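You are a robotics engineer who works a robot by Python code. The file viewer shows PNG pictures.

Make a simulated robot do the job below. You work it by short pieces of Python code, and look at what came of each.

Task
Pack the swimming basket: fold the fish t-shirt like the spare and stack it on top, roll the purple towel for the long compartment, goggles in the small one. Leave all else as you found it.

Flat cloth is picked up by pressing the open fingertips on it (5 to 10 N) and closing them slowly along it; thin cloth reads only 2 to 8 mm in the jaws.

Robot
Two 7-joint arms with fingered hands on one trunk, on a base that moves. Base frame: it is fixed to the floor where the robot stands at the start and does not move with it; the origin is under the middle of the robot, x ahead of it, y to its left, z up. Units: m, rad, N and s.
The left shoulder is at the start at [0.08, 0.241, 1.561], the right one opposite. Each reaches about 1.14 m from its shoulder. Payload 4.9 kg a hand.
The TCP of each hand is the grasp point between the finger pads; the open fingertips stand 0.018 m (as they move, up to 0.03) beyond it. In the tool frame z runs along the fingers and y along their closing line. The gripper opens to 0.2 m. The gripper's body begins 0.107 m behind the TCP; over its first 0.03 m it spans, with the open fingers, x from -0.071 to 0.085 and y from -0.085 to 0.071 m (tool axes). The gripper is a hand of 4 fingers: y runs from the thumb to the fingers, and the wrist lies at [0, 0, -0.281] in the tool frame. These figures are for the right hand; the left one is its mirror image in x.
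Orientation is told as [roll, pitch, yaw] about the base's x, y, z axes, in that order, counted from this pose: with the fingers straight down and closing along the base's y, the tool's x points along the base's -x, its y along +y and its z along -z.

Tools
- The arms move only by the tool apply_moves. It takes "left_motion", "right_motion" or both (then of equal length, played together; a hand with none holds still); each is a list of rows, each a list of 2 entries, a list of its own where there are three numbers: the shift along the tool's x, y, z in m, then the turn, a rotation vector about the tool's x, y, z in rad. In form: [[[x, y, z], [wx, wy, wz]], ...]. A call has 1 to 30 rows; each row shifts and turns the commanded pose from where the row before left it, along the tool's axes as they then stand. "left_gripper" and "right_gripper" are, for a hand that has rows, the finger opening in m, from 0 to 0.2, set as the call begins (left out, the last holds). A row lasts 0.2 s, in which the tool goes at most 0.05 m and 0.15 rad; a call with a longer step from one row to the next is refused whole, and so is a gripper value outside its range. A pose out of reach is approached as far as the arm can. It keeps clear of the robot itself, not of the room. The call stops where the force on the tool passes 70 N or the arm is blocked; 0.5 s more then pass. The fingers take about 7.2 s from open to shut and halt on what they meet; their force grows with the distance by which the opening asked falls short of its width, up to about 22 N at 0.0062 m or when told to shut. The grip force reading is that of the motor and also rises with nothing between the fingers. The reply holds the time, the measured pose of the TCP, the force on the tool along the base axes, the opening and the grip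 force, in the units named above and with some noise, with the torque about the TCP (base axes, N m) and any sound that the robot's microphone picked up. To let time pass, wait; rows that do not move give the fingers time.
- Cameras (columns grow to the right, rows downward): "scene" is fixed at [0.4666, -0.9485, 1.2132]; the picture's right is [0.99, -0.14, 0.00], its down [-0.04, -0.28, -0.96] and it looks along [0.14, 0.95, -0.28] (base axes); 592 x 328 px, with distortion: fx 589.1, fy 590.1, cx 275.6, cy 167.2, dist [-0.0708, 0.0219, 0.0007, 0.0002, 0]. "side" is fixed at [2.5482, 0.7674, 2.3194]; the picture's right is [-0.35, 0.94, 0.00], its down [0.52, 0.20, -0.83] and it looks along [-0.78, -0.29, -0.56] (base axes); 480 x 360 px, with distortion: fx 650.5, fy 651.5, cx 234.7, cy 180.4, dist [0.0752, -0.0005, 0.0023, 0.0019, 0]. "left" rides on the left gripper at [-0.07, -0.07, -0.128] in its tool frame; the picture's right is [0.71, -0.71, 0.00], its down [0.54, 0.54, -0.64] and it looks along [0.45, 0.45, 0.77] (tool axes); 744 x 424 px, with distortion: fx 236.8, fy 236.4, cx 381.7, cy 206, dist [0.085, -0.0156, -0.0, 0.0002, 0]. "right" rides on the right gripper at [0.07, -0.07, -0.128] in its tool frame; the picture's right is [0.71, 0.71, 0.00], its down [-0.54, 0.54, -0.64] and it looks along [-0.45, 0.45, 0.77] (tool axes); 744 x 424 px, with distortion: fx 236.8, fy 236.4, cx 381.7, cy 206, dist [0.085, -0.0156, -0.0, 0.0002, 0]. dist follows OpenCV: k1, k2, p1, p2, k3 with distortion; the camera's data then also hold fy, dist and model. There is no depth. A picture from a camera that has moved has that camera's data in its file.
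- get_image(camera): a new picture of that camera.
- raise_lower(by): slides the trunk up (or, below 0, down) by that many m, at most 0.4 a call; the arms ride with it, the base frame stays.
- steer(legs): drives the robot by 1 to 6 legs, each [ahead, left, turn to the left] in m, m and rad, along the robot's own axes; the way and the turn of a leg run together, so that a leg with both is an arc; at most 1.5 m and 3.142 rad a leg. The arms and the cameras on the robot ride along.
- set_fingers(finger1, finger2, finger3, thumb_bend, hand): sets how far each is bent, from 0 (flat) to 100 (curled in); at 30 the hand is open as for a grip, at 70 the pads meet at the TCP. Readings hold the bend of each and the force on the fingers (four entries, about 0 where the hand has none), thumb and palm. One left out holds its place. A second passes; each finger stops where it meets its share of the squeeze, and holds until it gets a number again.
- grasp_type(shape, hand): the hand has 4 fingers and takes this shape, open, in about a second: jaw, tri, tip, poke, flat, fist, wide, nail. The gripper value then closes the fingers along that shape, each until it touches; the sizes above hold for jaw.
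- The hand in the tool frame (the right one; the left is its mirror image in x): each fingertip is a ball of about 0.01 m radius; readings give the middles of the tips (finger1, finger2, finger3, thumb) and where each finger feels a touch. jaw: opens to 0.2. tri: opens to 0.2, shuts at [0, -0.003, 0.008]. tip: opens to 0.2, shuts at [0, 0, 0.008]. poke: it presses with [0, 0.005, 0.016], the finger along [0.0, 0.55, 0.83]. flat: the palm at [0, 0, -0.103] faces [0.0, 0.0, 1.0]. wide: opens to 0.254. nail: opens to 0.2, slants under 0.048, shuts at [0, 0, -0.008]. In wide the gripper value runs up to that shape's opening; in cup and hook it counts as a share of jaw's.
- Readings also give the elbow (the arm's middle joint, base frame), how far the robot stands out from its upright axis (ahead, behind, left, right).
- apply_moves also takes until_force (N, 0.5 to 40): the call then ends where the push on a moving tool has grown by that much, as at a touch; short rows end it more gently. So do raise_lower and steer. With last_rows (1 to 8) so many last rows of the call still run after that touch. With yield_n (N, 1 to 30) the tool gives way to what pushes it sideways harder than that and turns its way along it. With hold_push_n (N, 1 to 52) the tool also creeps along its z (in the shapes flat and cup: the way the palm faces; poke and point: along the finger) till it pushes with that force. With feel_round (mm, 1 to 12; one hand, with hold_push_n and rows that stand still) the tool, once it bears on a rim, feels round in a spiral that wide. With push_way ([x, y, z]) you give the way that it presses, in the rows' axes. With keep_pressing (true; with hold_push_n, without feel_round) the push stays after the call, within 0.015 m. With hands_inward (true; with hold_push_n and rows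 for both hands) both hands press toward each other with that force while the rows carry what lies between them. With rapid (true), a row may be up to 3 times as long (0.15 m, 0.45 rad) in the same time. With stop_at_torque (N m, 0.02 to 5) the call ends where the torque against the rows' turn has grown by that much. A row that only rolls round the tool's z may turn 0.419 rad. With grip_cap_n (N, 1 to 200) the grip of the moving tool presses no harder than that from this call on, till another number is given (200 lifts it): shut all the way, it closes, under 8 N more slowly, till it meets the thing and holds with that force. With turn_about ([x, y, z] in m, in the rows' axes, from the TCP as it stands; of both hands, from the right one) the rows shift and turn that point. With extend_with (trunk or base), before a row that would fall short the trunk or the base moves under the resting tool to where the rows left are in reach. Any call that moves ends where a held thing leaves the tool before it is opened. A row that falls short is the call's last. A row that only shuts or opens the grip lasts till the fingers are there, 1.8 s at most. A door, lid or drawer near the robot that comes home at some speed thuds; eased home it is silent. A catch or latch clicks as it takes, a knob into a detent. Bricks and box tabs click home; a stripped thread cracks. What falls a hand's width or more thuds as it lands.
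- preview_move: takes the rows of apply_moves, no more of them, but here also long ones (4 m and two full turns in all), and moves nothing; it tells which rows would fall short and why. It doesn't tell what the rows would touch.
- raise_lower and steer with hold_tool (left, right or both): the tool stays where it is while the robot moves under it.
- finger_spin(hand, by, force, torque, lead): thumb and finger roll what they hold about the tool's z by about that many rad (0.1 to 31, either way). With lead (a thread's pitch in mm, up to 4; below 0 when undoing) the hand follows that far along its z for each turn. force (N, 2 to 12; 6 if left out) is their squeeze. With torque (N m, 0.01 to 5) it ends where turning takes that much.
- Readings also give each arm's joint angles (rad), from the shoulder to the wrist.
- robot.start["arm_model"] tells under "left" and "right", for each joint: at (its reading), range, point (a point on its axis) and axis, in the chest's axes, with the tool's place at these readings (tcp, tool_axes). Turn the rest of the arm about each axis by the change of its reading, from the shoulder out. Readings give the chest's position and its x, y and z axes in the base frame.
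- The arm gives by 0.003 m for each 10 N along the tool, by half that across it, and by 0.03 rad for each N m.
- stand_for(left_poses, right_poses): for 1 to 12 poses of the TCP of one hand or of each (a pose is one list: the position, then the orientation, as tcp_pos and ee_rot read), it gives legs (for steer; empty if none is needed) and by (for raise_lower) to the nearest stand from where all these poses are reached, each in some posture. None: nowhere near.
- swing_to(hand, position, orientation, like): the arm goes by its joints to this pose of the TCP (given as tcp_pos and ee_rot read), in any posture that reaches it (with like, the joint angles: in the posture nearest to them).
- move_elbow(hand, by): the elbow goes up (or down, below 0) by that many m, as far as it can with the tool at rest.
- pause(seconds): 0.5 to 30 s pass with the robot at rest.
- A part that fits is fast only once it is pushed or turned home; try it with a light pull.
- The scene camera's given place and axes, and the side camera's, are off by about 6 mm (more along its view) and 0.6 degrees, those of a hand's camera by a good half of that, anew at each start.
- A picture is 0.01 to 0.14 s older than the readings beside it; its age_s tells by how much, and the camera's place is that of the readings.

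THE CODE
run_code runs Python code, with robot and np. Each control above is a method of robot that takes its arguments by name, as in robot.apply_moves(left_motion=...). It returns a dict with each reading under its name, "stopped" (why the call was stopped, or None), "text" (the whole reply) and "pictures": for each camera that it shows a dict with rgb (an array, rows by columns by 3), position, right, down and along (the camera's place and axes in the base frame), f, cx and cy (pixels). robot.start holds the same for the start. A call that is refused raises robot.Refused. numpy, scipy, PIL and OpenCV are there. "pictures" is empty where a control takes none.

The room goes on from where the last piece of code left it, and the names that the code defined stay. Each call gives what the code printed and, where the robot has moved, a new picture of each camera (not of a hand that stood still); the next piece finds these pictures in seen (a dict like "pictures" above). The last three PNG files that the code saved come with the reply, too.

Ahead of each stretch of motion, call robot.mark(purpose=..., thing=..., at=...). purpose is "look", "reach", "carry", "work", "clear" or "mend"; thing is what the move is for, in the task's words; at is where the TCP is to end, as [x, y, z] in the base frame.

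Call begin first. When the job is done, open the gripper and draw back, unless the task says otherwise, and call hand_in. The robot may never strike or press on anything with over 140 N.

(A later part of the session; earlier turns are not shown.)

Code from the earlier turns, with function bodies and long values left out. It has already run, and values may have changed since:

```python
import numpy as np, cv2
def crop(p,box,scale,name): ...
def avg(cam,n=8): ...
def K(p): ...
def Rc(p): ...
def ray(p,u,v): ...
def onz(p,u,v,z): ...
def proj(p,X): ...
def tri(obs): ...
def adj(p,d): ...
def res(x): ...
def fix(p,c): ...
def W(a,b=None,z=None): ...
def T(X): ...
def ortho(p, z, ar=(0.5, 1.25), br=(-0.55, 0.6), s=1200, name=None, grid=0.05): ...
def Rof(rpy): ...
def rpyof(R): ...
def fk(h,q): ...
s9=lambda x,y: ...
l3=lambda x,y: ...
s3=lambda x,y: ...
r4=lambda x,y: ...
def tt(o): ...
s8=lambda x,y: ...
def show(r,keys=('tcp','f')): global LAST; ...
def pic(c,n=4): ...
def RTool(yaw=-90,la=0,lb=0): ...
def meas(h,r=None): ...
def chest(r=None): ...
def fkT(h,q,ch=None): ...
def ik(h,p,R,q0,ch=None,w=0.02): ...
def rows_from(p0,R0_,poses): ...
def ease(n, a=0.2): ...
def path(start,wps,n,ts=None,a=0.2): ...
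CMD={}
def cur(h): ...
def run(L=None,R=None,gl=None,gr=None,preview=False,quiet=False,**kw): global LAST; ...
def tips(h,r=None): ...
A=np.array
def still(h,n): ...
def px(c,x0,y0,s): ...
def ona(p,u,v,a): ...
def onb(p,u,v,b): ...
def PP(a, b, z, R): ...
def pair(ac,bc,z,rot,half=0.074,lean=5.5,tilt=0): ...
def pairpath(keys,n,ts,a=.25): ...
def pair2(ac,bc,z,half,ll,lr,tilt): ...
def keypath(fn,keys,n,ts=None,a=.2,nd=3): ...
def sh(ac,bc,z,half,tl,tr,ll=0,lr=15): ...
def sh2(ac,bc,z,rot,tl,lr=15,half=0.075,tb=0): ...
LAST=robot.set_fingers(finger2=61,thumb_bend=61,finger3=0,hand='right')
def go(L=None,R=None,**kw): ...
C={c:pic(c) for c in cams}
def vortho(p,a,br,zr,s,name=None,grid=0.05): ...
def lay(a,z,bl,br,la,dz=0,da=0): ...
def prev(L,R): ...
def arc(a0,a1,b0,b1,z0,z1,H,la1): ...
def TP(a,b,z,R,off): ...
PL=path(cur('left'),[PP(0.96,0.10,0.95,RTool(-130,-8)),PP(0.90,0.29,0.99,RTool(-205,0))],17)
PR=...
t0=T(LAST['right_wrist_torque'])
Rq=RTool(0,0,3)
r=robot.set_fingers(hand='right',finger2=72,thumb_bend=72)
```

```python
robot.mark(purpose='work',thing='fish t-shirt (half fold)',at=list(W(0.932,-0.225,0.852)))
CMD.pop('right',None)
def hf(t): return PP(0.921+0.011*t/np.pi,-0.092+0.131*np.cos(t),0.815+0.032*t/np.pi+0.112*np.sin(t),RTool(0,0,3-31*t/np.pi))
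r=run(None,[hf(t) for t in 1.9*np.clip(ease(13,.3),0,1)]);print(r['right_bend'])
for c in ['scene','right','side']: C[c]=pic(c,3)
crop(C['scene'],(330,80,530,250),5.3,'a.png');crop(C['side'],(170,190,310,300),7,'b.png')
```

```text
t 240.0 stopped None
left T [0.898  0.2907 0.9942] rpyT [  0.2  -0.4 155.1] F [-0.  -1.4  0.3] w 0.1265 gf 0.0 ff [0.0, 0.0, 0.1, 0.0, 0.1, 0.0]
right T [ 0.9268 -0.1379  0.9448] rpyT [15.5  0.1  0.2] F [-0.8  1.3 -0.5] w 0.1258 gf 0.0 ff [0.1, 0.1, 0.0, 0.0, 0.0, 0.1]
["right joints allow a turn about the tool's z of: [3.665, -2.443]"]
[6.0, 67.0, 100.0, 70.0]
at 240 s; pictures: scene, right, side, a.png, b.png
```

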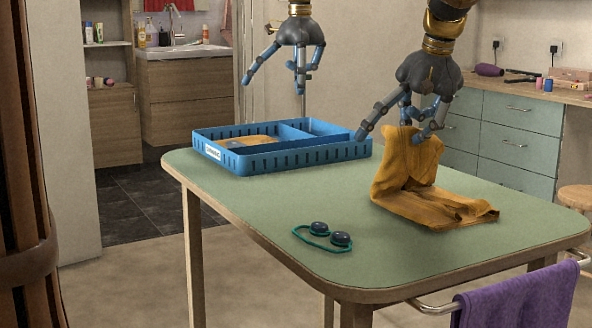

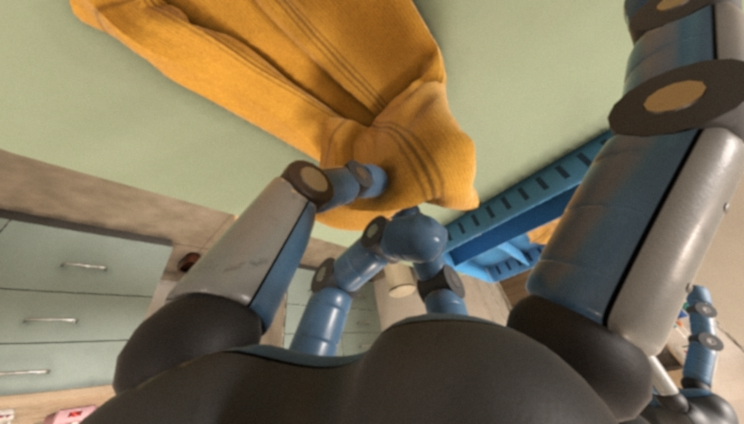

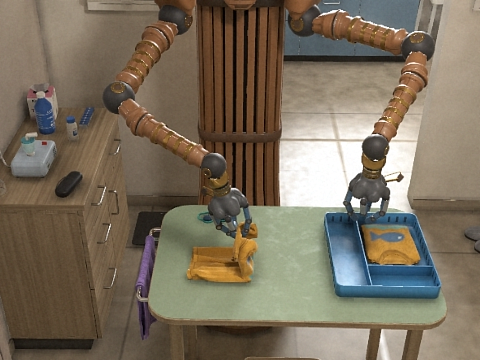

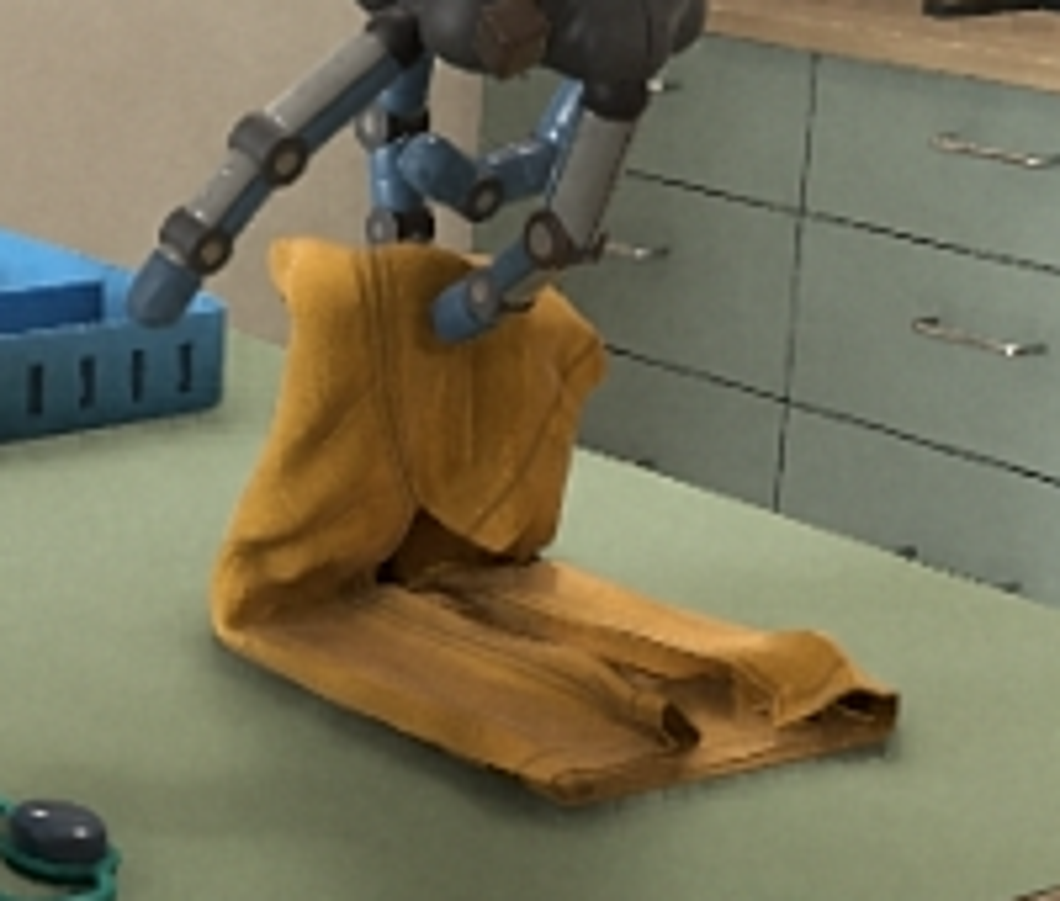

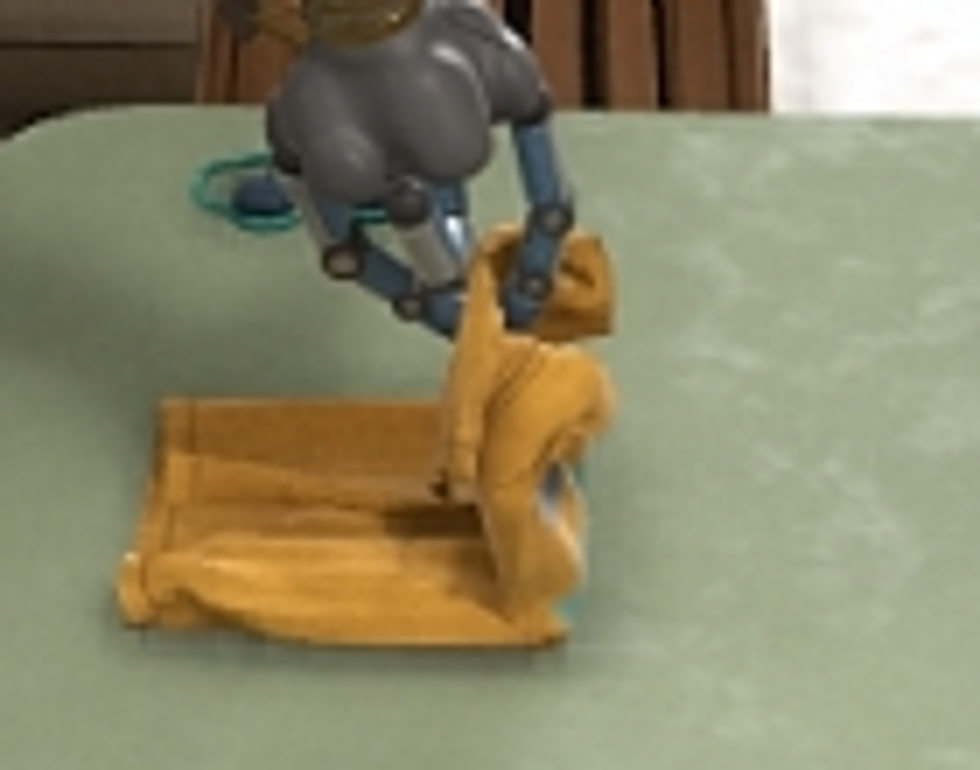

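```python
r=run(None,[hf(t) for t in 1.9+(np.pi-1.9)*np.clip(ease(10,.3),0,1)]);print(r['right_bend'],tips('right')[[1,3]])
for c in ['scene','right','side']: C[c]=pic(c,3)
crop(C['scene'],(360,130,530,250),6.3,'a.png');crop(C['side'],(170,200,290,300),8,'b.png');crop(C['right'],(150,0,600,300),2.5,'c.png')
```

```text
t 243.5 stopped None
left T [0.8976 0.2902 0.9943] rpyT [  0.2  -0.4 155.1] F [1.6 0.2 0.2] w 0.1265 gf 0.1 ff [0.0, 0.1, 0.0, 0.0, 0.0, 0.0]
right T [ 0.9316 -0.2278  0.8503] rpyT [28.1 -0.2  0.2] F [0.  1.4 0.7] w 0.1258 gf 0.1 ff [0.0, 0.0, 0.0, 0.1, 0.0, 0.0]
["right joints allow a turn about the tool's z of: [4.014, -1.92]"]
[6.0, 67.0, 100.0, 70.0] [[ 0.9317 -0.2089  0.8493]
 [ 0.9316 -0.232   0.8412]]
at 244 s; pictures: scene, right, side, a.png, b.png, c.png
```

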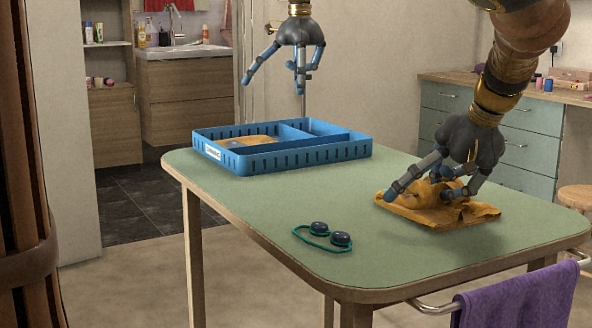

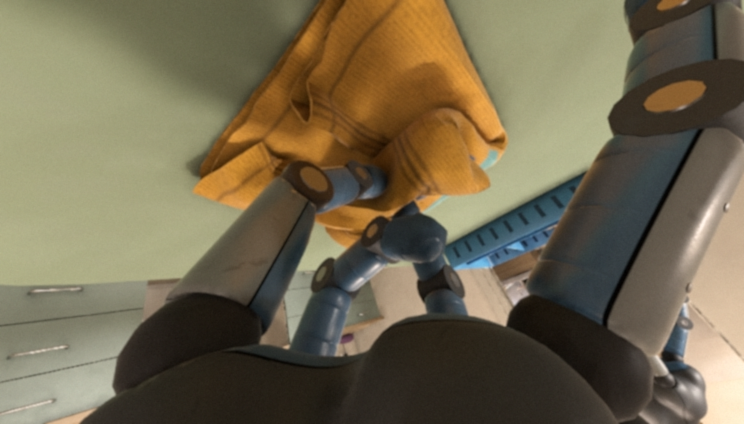

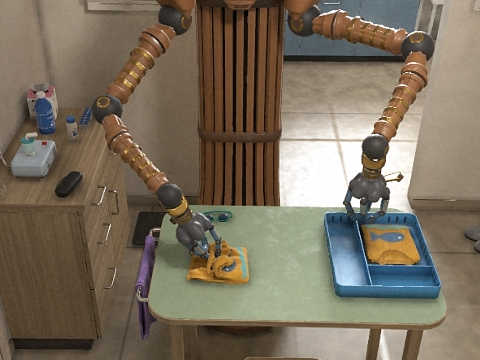

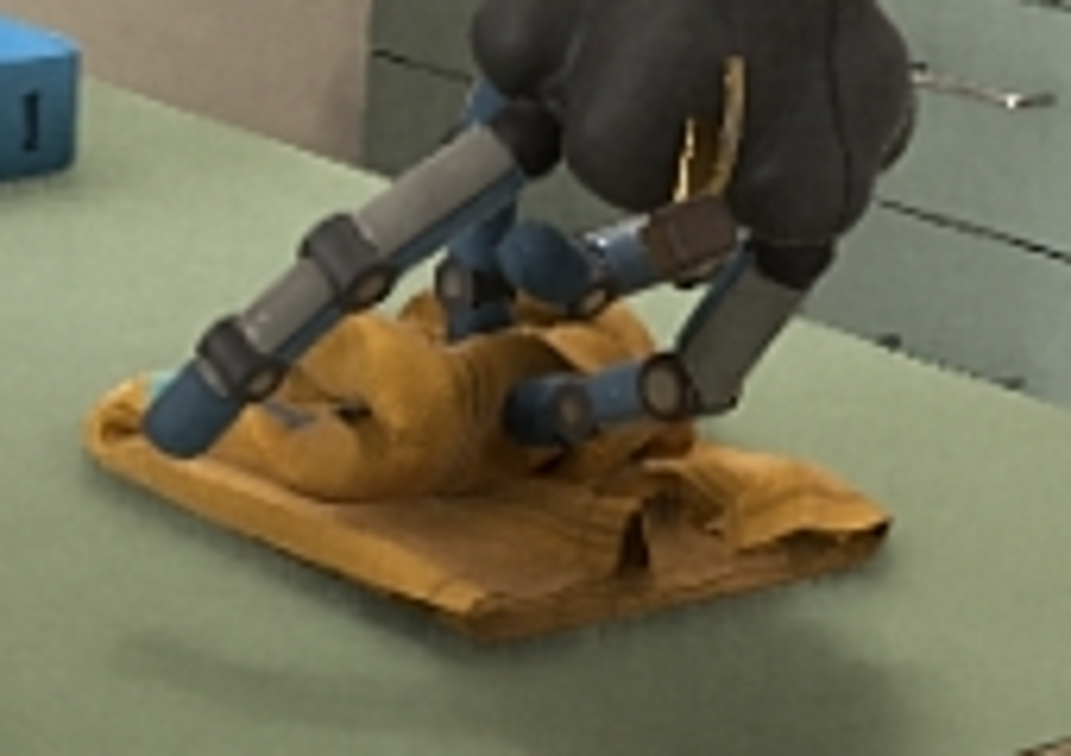

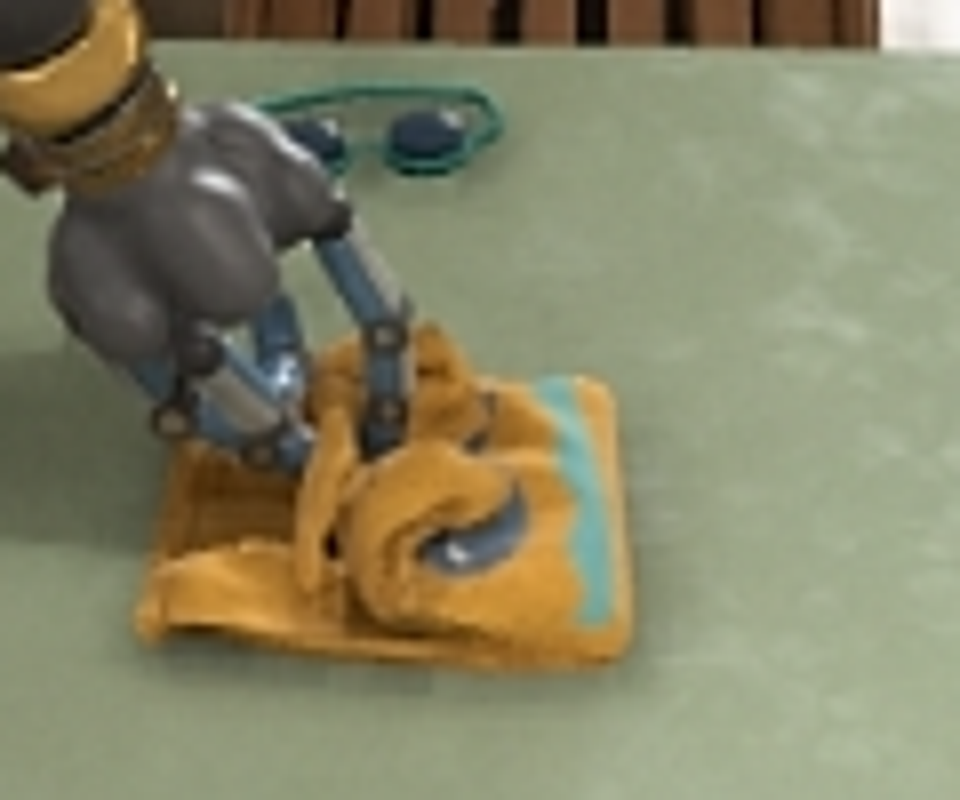

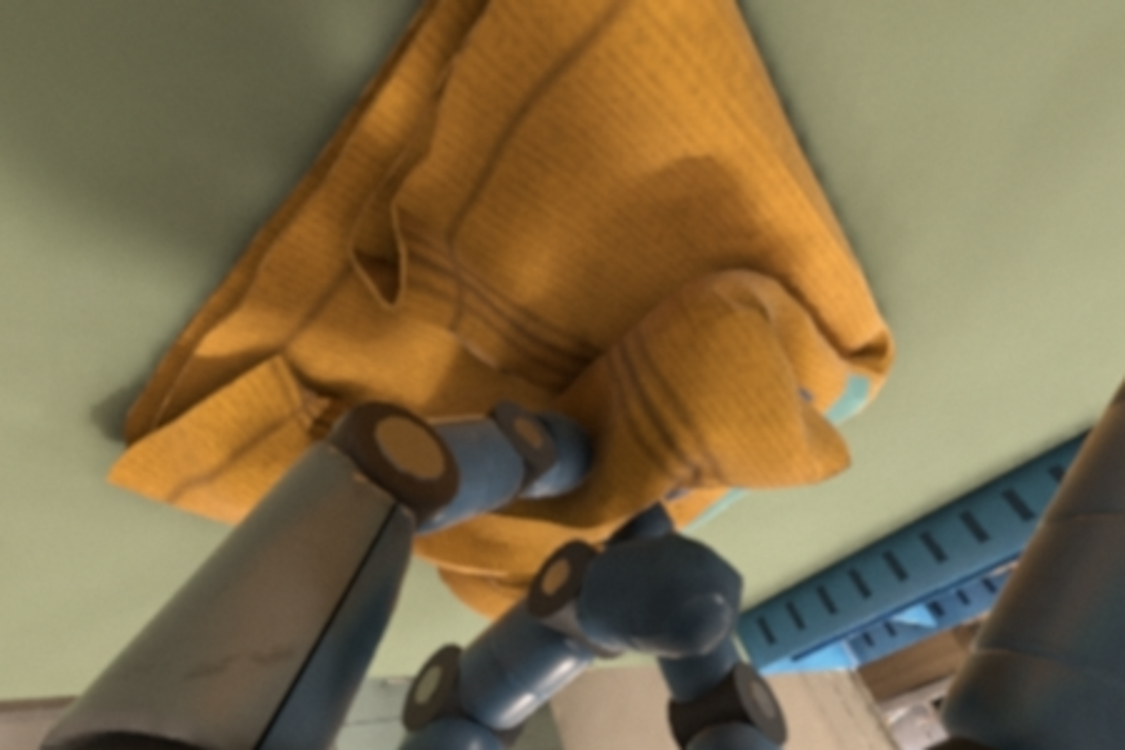

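```python
robot.mark(purpose='work',thing='fish t-shirt (smooth the collar end)',at=list(W(0.932,-0.31,0.89)))
r=robot.set_fingers(hand='right',finger2=67,thumb_bend=59);show(r);print(r['right_bend'],tips('right')[[1,3]])
for c in ['scene','right','side']: C[c]=pic(c,3)
crop(C['scene'],(360,130,530,250),6.3,'a.png');ortho(C['side'],0.82,(0.76,1.08),(-0.38,-0.02),2600,'b.png',0.02);crop(C['right'],(150,0,600,300),2.5,'c.png')
```

```text
t 244.9 stopped None
left T [0.8975 0.2902 0.9943] rpyT [  0.2  -0.4 155.1] F [1.6 0.1 0.2] w 0.1265 gf 0.0 ff [0.0, 0.0, 0.0, 0.0, 0.0, 0.1]
right T [ 0.9315 -0.2277  0.8503] rpyT [28.1 -0.2  0.2] F [0.2 1.5 0.6] w 0.1303 gf 0.1 ff [0.1, 0.1, 0.1, 0.0, 0.0, 0.0]
[6.0, 67.0, 100.0, 59.0] [[ 0.9314 -0.2077  0.8501]
 [ 0.9308 -0.2566  0.825 ]]
at 245 s; pictures: scene, right, side, a.png, b.png, c.png
```

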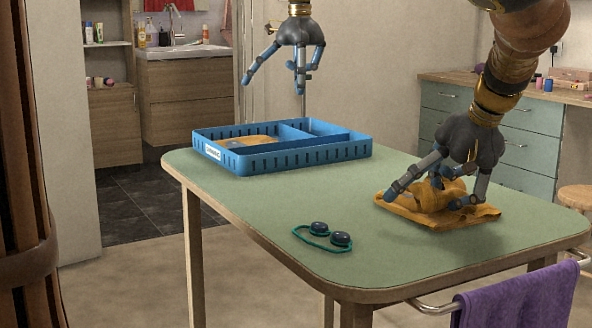

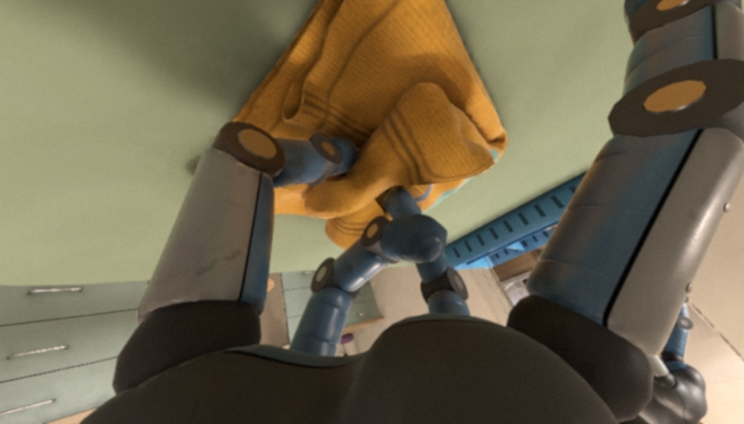

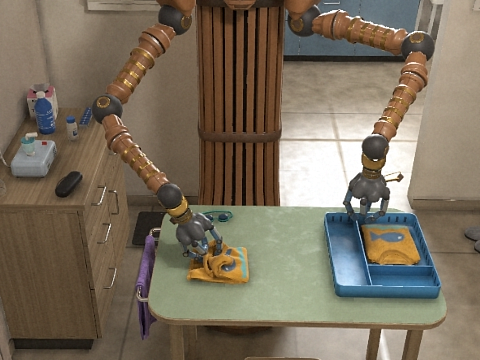

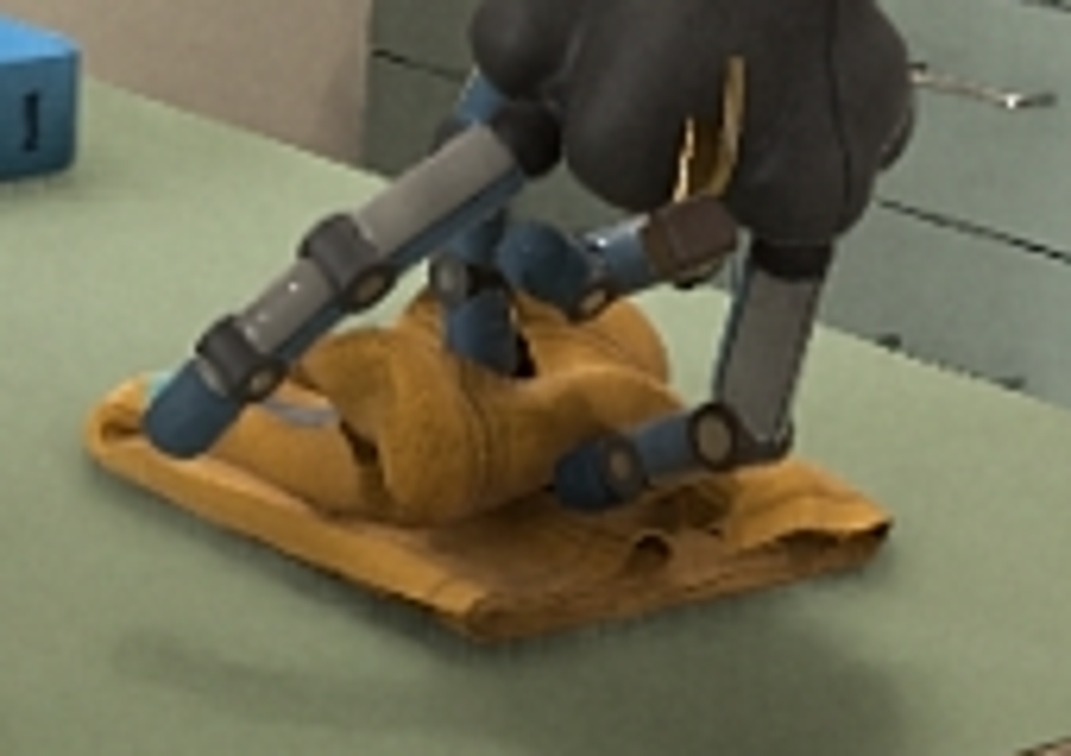

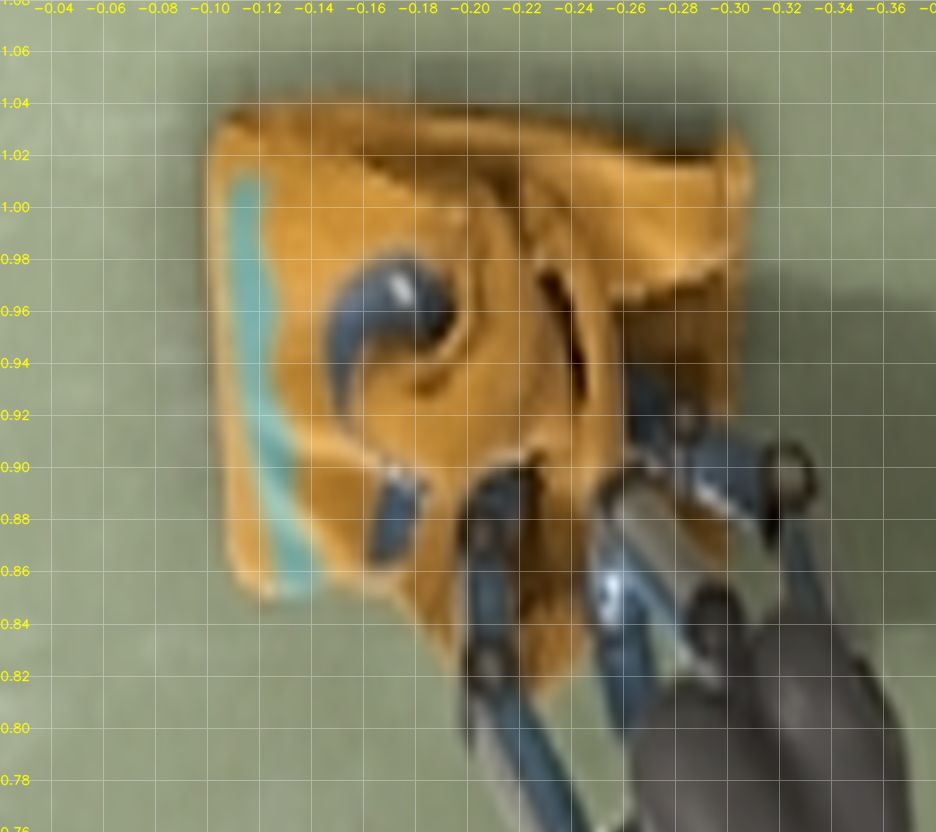

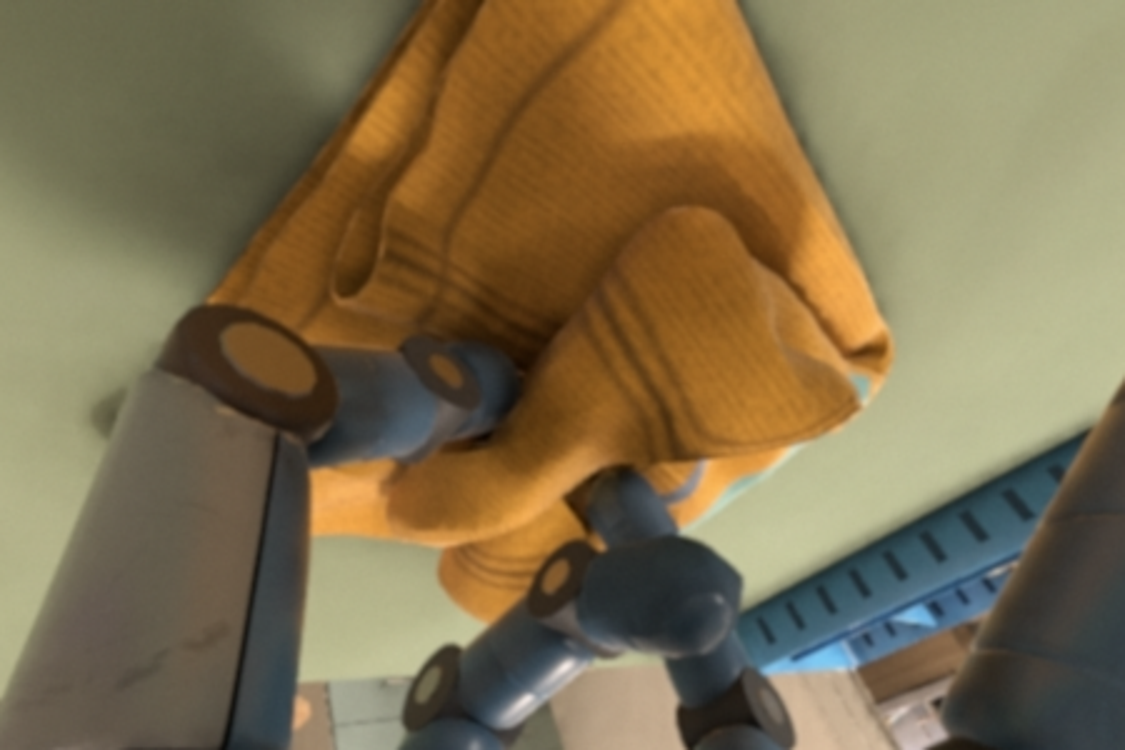

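```python
o2=A(LAST['right_fingertips'][1]);print(o2)
PR=path(cur('right'),[TP(0.931,-0.207,0.846,RTool(0,0,-8),o2),TP(0.931,-0.212,0.836,RTool(0,0,12),o2),TP(0.932,-0.26,0.832,RTool(0,0,18),o2),TP(0.933,-0.305,0.827,RTool(0,0,18),o2),TP(0.933,-0.31,0.89,RTool(0,0,12),o2)],19,ts=[0.6,1.2,2.1,2.9,3.6],a=.1)
run(None,PR,preview=True)
r=go(None,PR)
for c in ['scene','right','side']: C[c]=pic(c,3)
crop(C['scene'],(360,130,530,250),6.3,'a.png');ortho(C['side'],0.82,(0.76,1.08),(-0.38,-0.02),2600,'b.png',0.02);crop(C['right'],(150,0,600,300),2.5,'c.png')
```

```text
[0.0001 0.0175 0.0096]
right_motion 19 max step 0.022 0.122
every row is in reach
right fingertips at the last pose, as now bent (base frame): [[0.856, -0.049, 0.909], [0.984, 0.01, 0.887], [0.961, -0.002, 0.955], [1.001, -0.039, 0.899]]
t 249.3 stopped None
left T [0.8976 0.2904 0.994 ] rpyT [  0.2  -0.4 155.1] F [ 1.9 -1.9 -0.6] w 0.1265 gf 0.0 ff [0.1, 0.0, 0.1, 0.0, 0.0, 0.0]
right T [ 0.9341 -0.3256  0.8996] rpyT [-11.8   0.    0.3] F [0.5 0.7 0.4] w 0.1303 gf 0.0 ff [0.0, 0.0, 0.1, 0.0, 0.1, 0.0]
["right joints allow a turn about the tool's z of: [4.189, -2.443]"]
at 249 s; pictures: scene, right, side, a.png, b.png, c.png
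```

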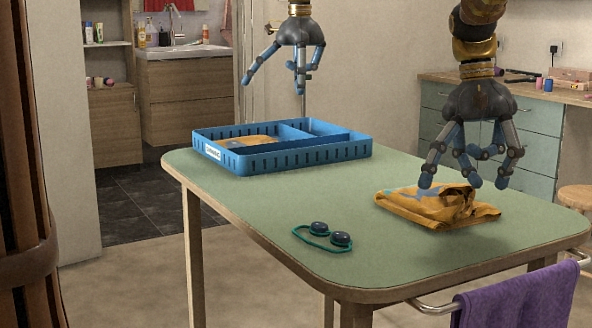

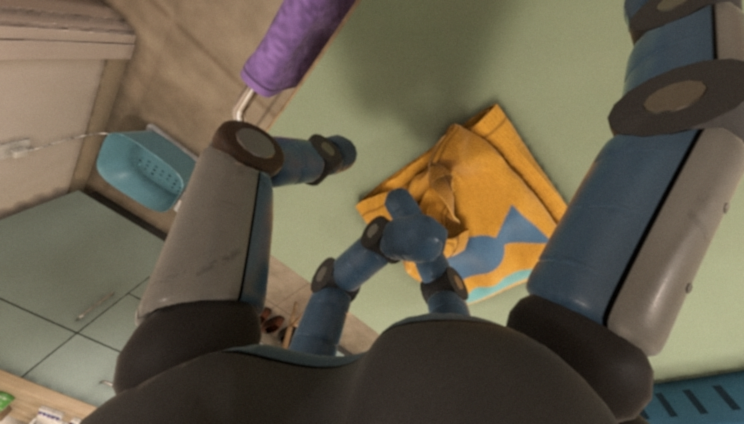

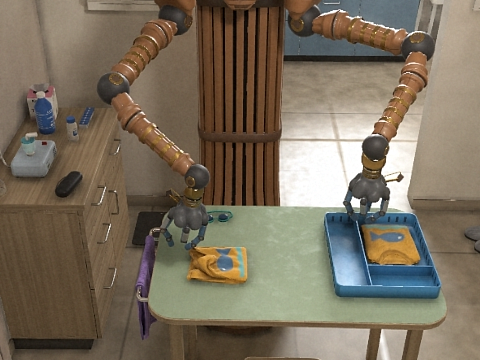

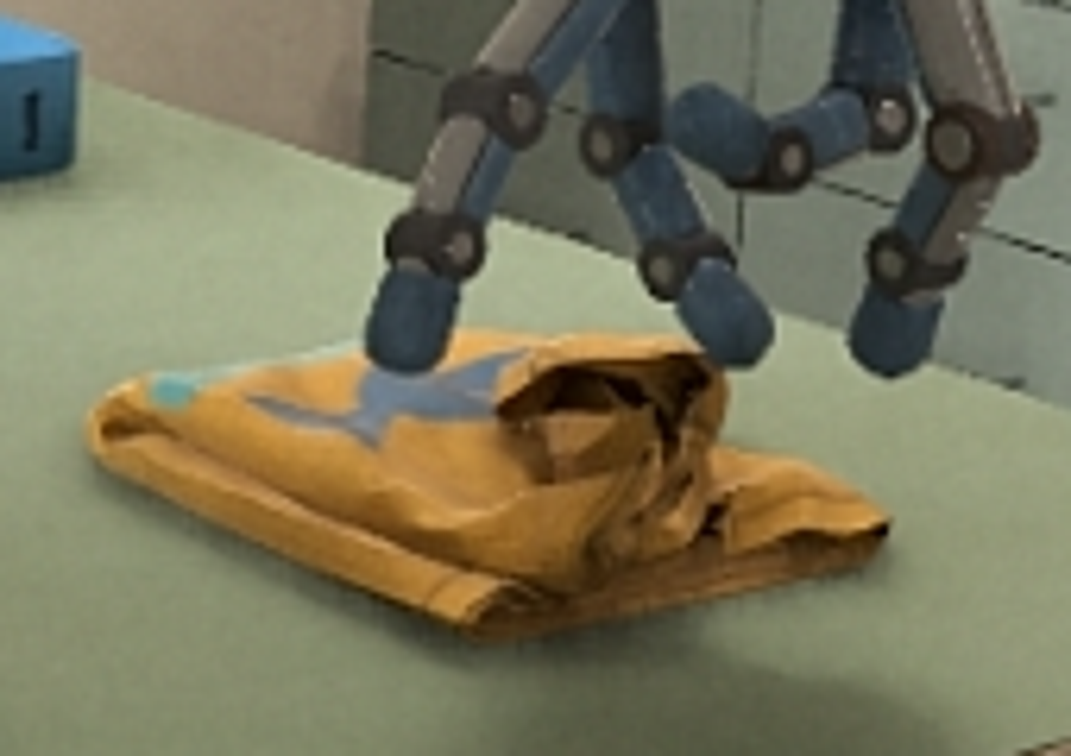

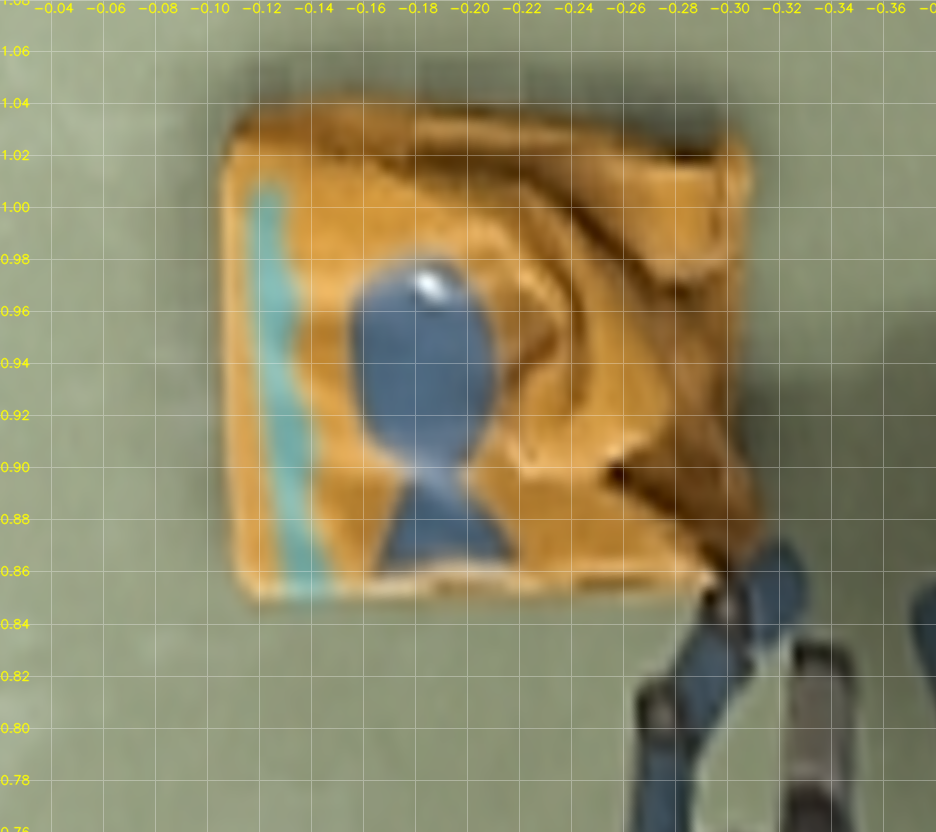

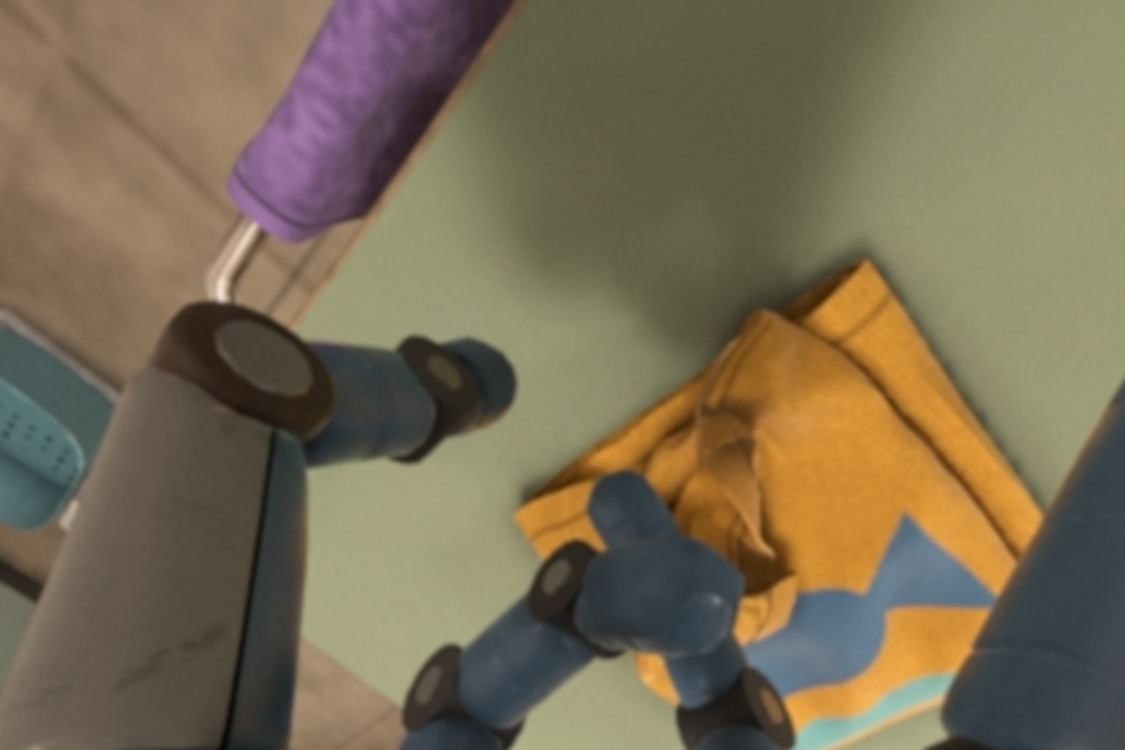

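```python
for c in ['scene','right','side','left']: C[c]=pic(c,6)
crop(C['scene'],(415,170,505,235),12,'a.png');crop(C['side'],(182,240,254,290),14,'b.png');crop(C['right'],(380,110,520,300),5.5,'c.png')
s_=px('scene',360,130,6.3); r_=px('right',150,0,2.5)
print(tt([s_(497,410),r_(793,575)]))
print(tt([s_(585,560),r_(762,312)]))
```

```text
(array([ 0.9267, -0.2208,  0.8356]), [array([-0.4, -0.2]), array([-0.7, -0.3])])
(array([ 0.8768, -0.3124,  0.8251]), [array([-0.7, -0.2]), array([-1.5, -0.2])])
at 249 s; pictures: a.png, b.png, c.png
```

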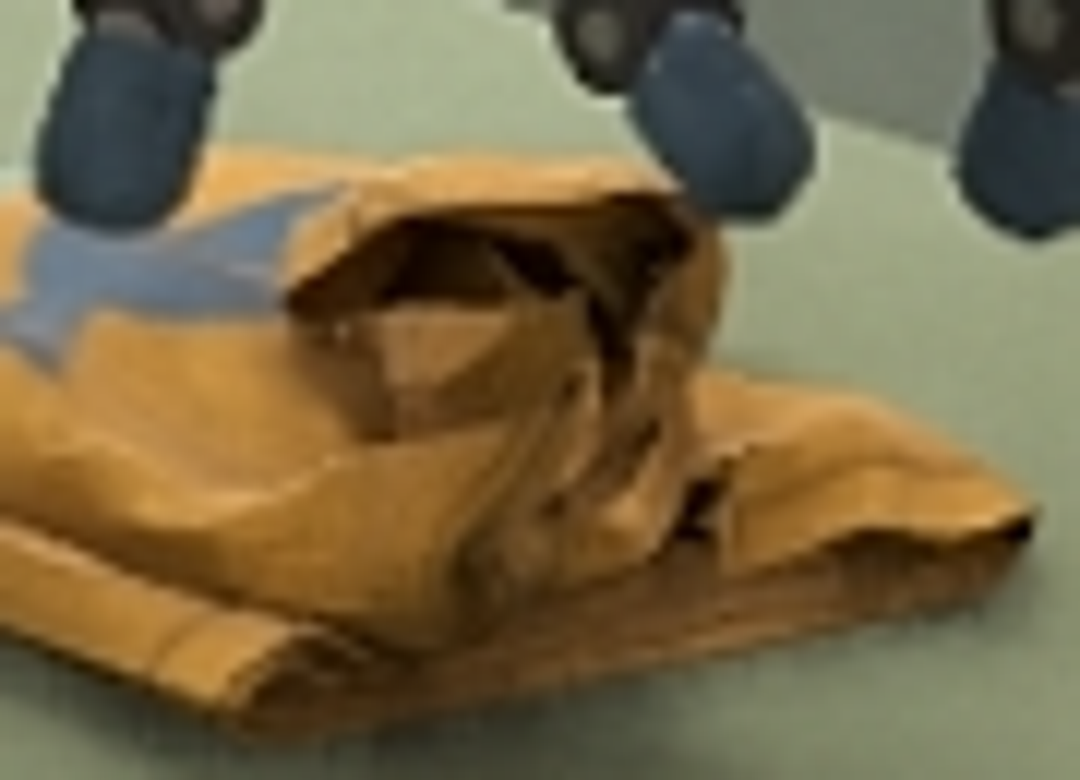

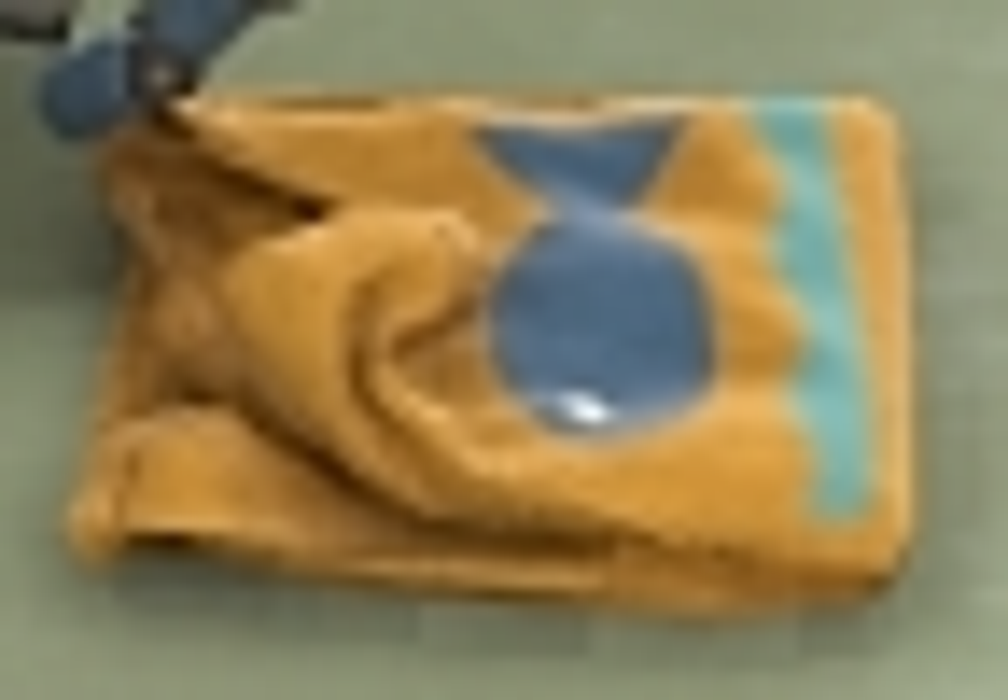

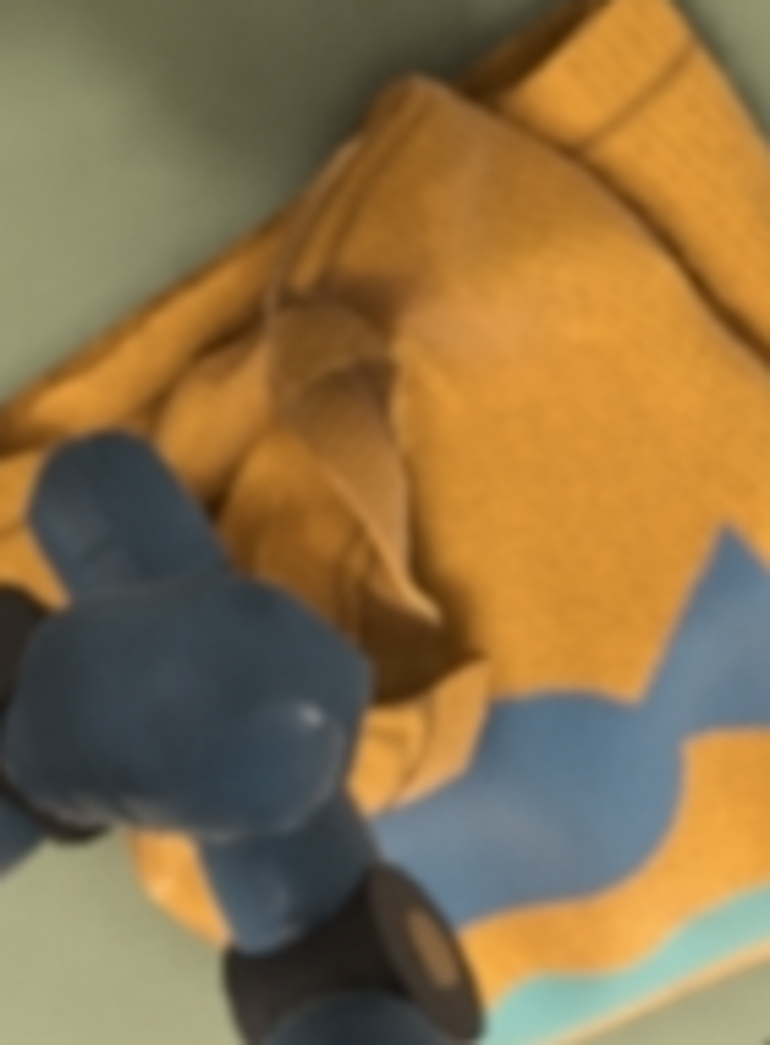

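```python
robot.mark(purpose='work',thing='fish t-shirt (smooth the far shoulder)',at=list(W(1.01,-0.305,0.9)))
r=robot.set_fingers(hand='right',finger2=66,thumb_bend=66);LAST=r
Rd=RTool(-45,0,0)
PR=path(cur('right'),[PP(0.918,-0.24,0.89,RTool(-30,0,3)),PP(0.908,-0.202,0.865,Rd),PP(0.913,-0.206,0.836,Rd),PP(0.96,-0.254,0.836,Rd),PP(1.003,-0.297,0.836,Rd),PP(1.005,-0.31,0.89,Rd)],23,ts=[0.8,1.3,1.8,2.8,3.7,4.4],a=.1)
run(None,PR,preview=True)
r=go(None,PR)
for c in ['scene','right','side']: C[c]=pic(c,4)
crop(C['scene'],(360,130,530,250),6.3,'a.png');ortho(C['side'],0.82,(0.76,1.08),(-0.38,-0.02),2600,'b.png',0.02);ortho(C['right'],0.82,(0.76,1.08),(-0.38,-0.02),2600,'c.png',0.02)
```

```text
right_motion 23 max step 0.024 0.145
every row is in reach
right fingertips at the last pose, as now bent (base frame): [[0.926, 0.095, 0.905], [1.06, 0.051, 0.886], [1.028, 0.045, 0.951], [1.044, 0.019, 0.888]]
t 255.5 stopped None
left T [0.8976 0.2902 0.9942] rpyT [  0.2  -0.4 155.1] F [ 0.6 -0.1  0.2] w 0.1265 gf 0.0 ff [0.0, 0.1, 0.0, 0.1, 0.0, 0.1]
right T [ 1.0053 -0.3102  0.894 ] rpyT [ -0.1   0.  -44.7] F [-0.8 -0.9 -1.6] w 0.1265 gf 0.1 ff [0.0, 0.0, 0.0, 0.0, 0.0, 0.1]
["right joints allow a turn about the tool's z of: [3.142, -2.967]"]
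at 255 s; pictures: scene, right, side, a.png, b.png, c.png
```

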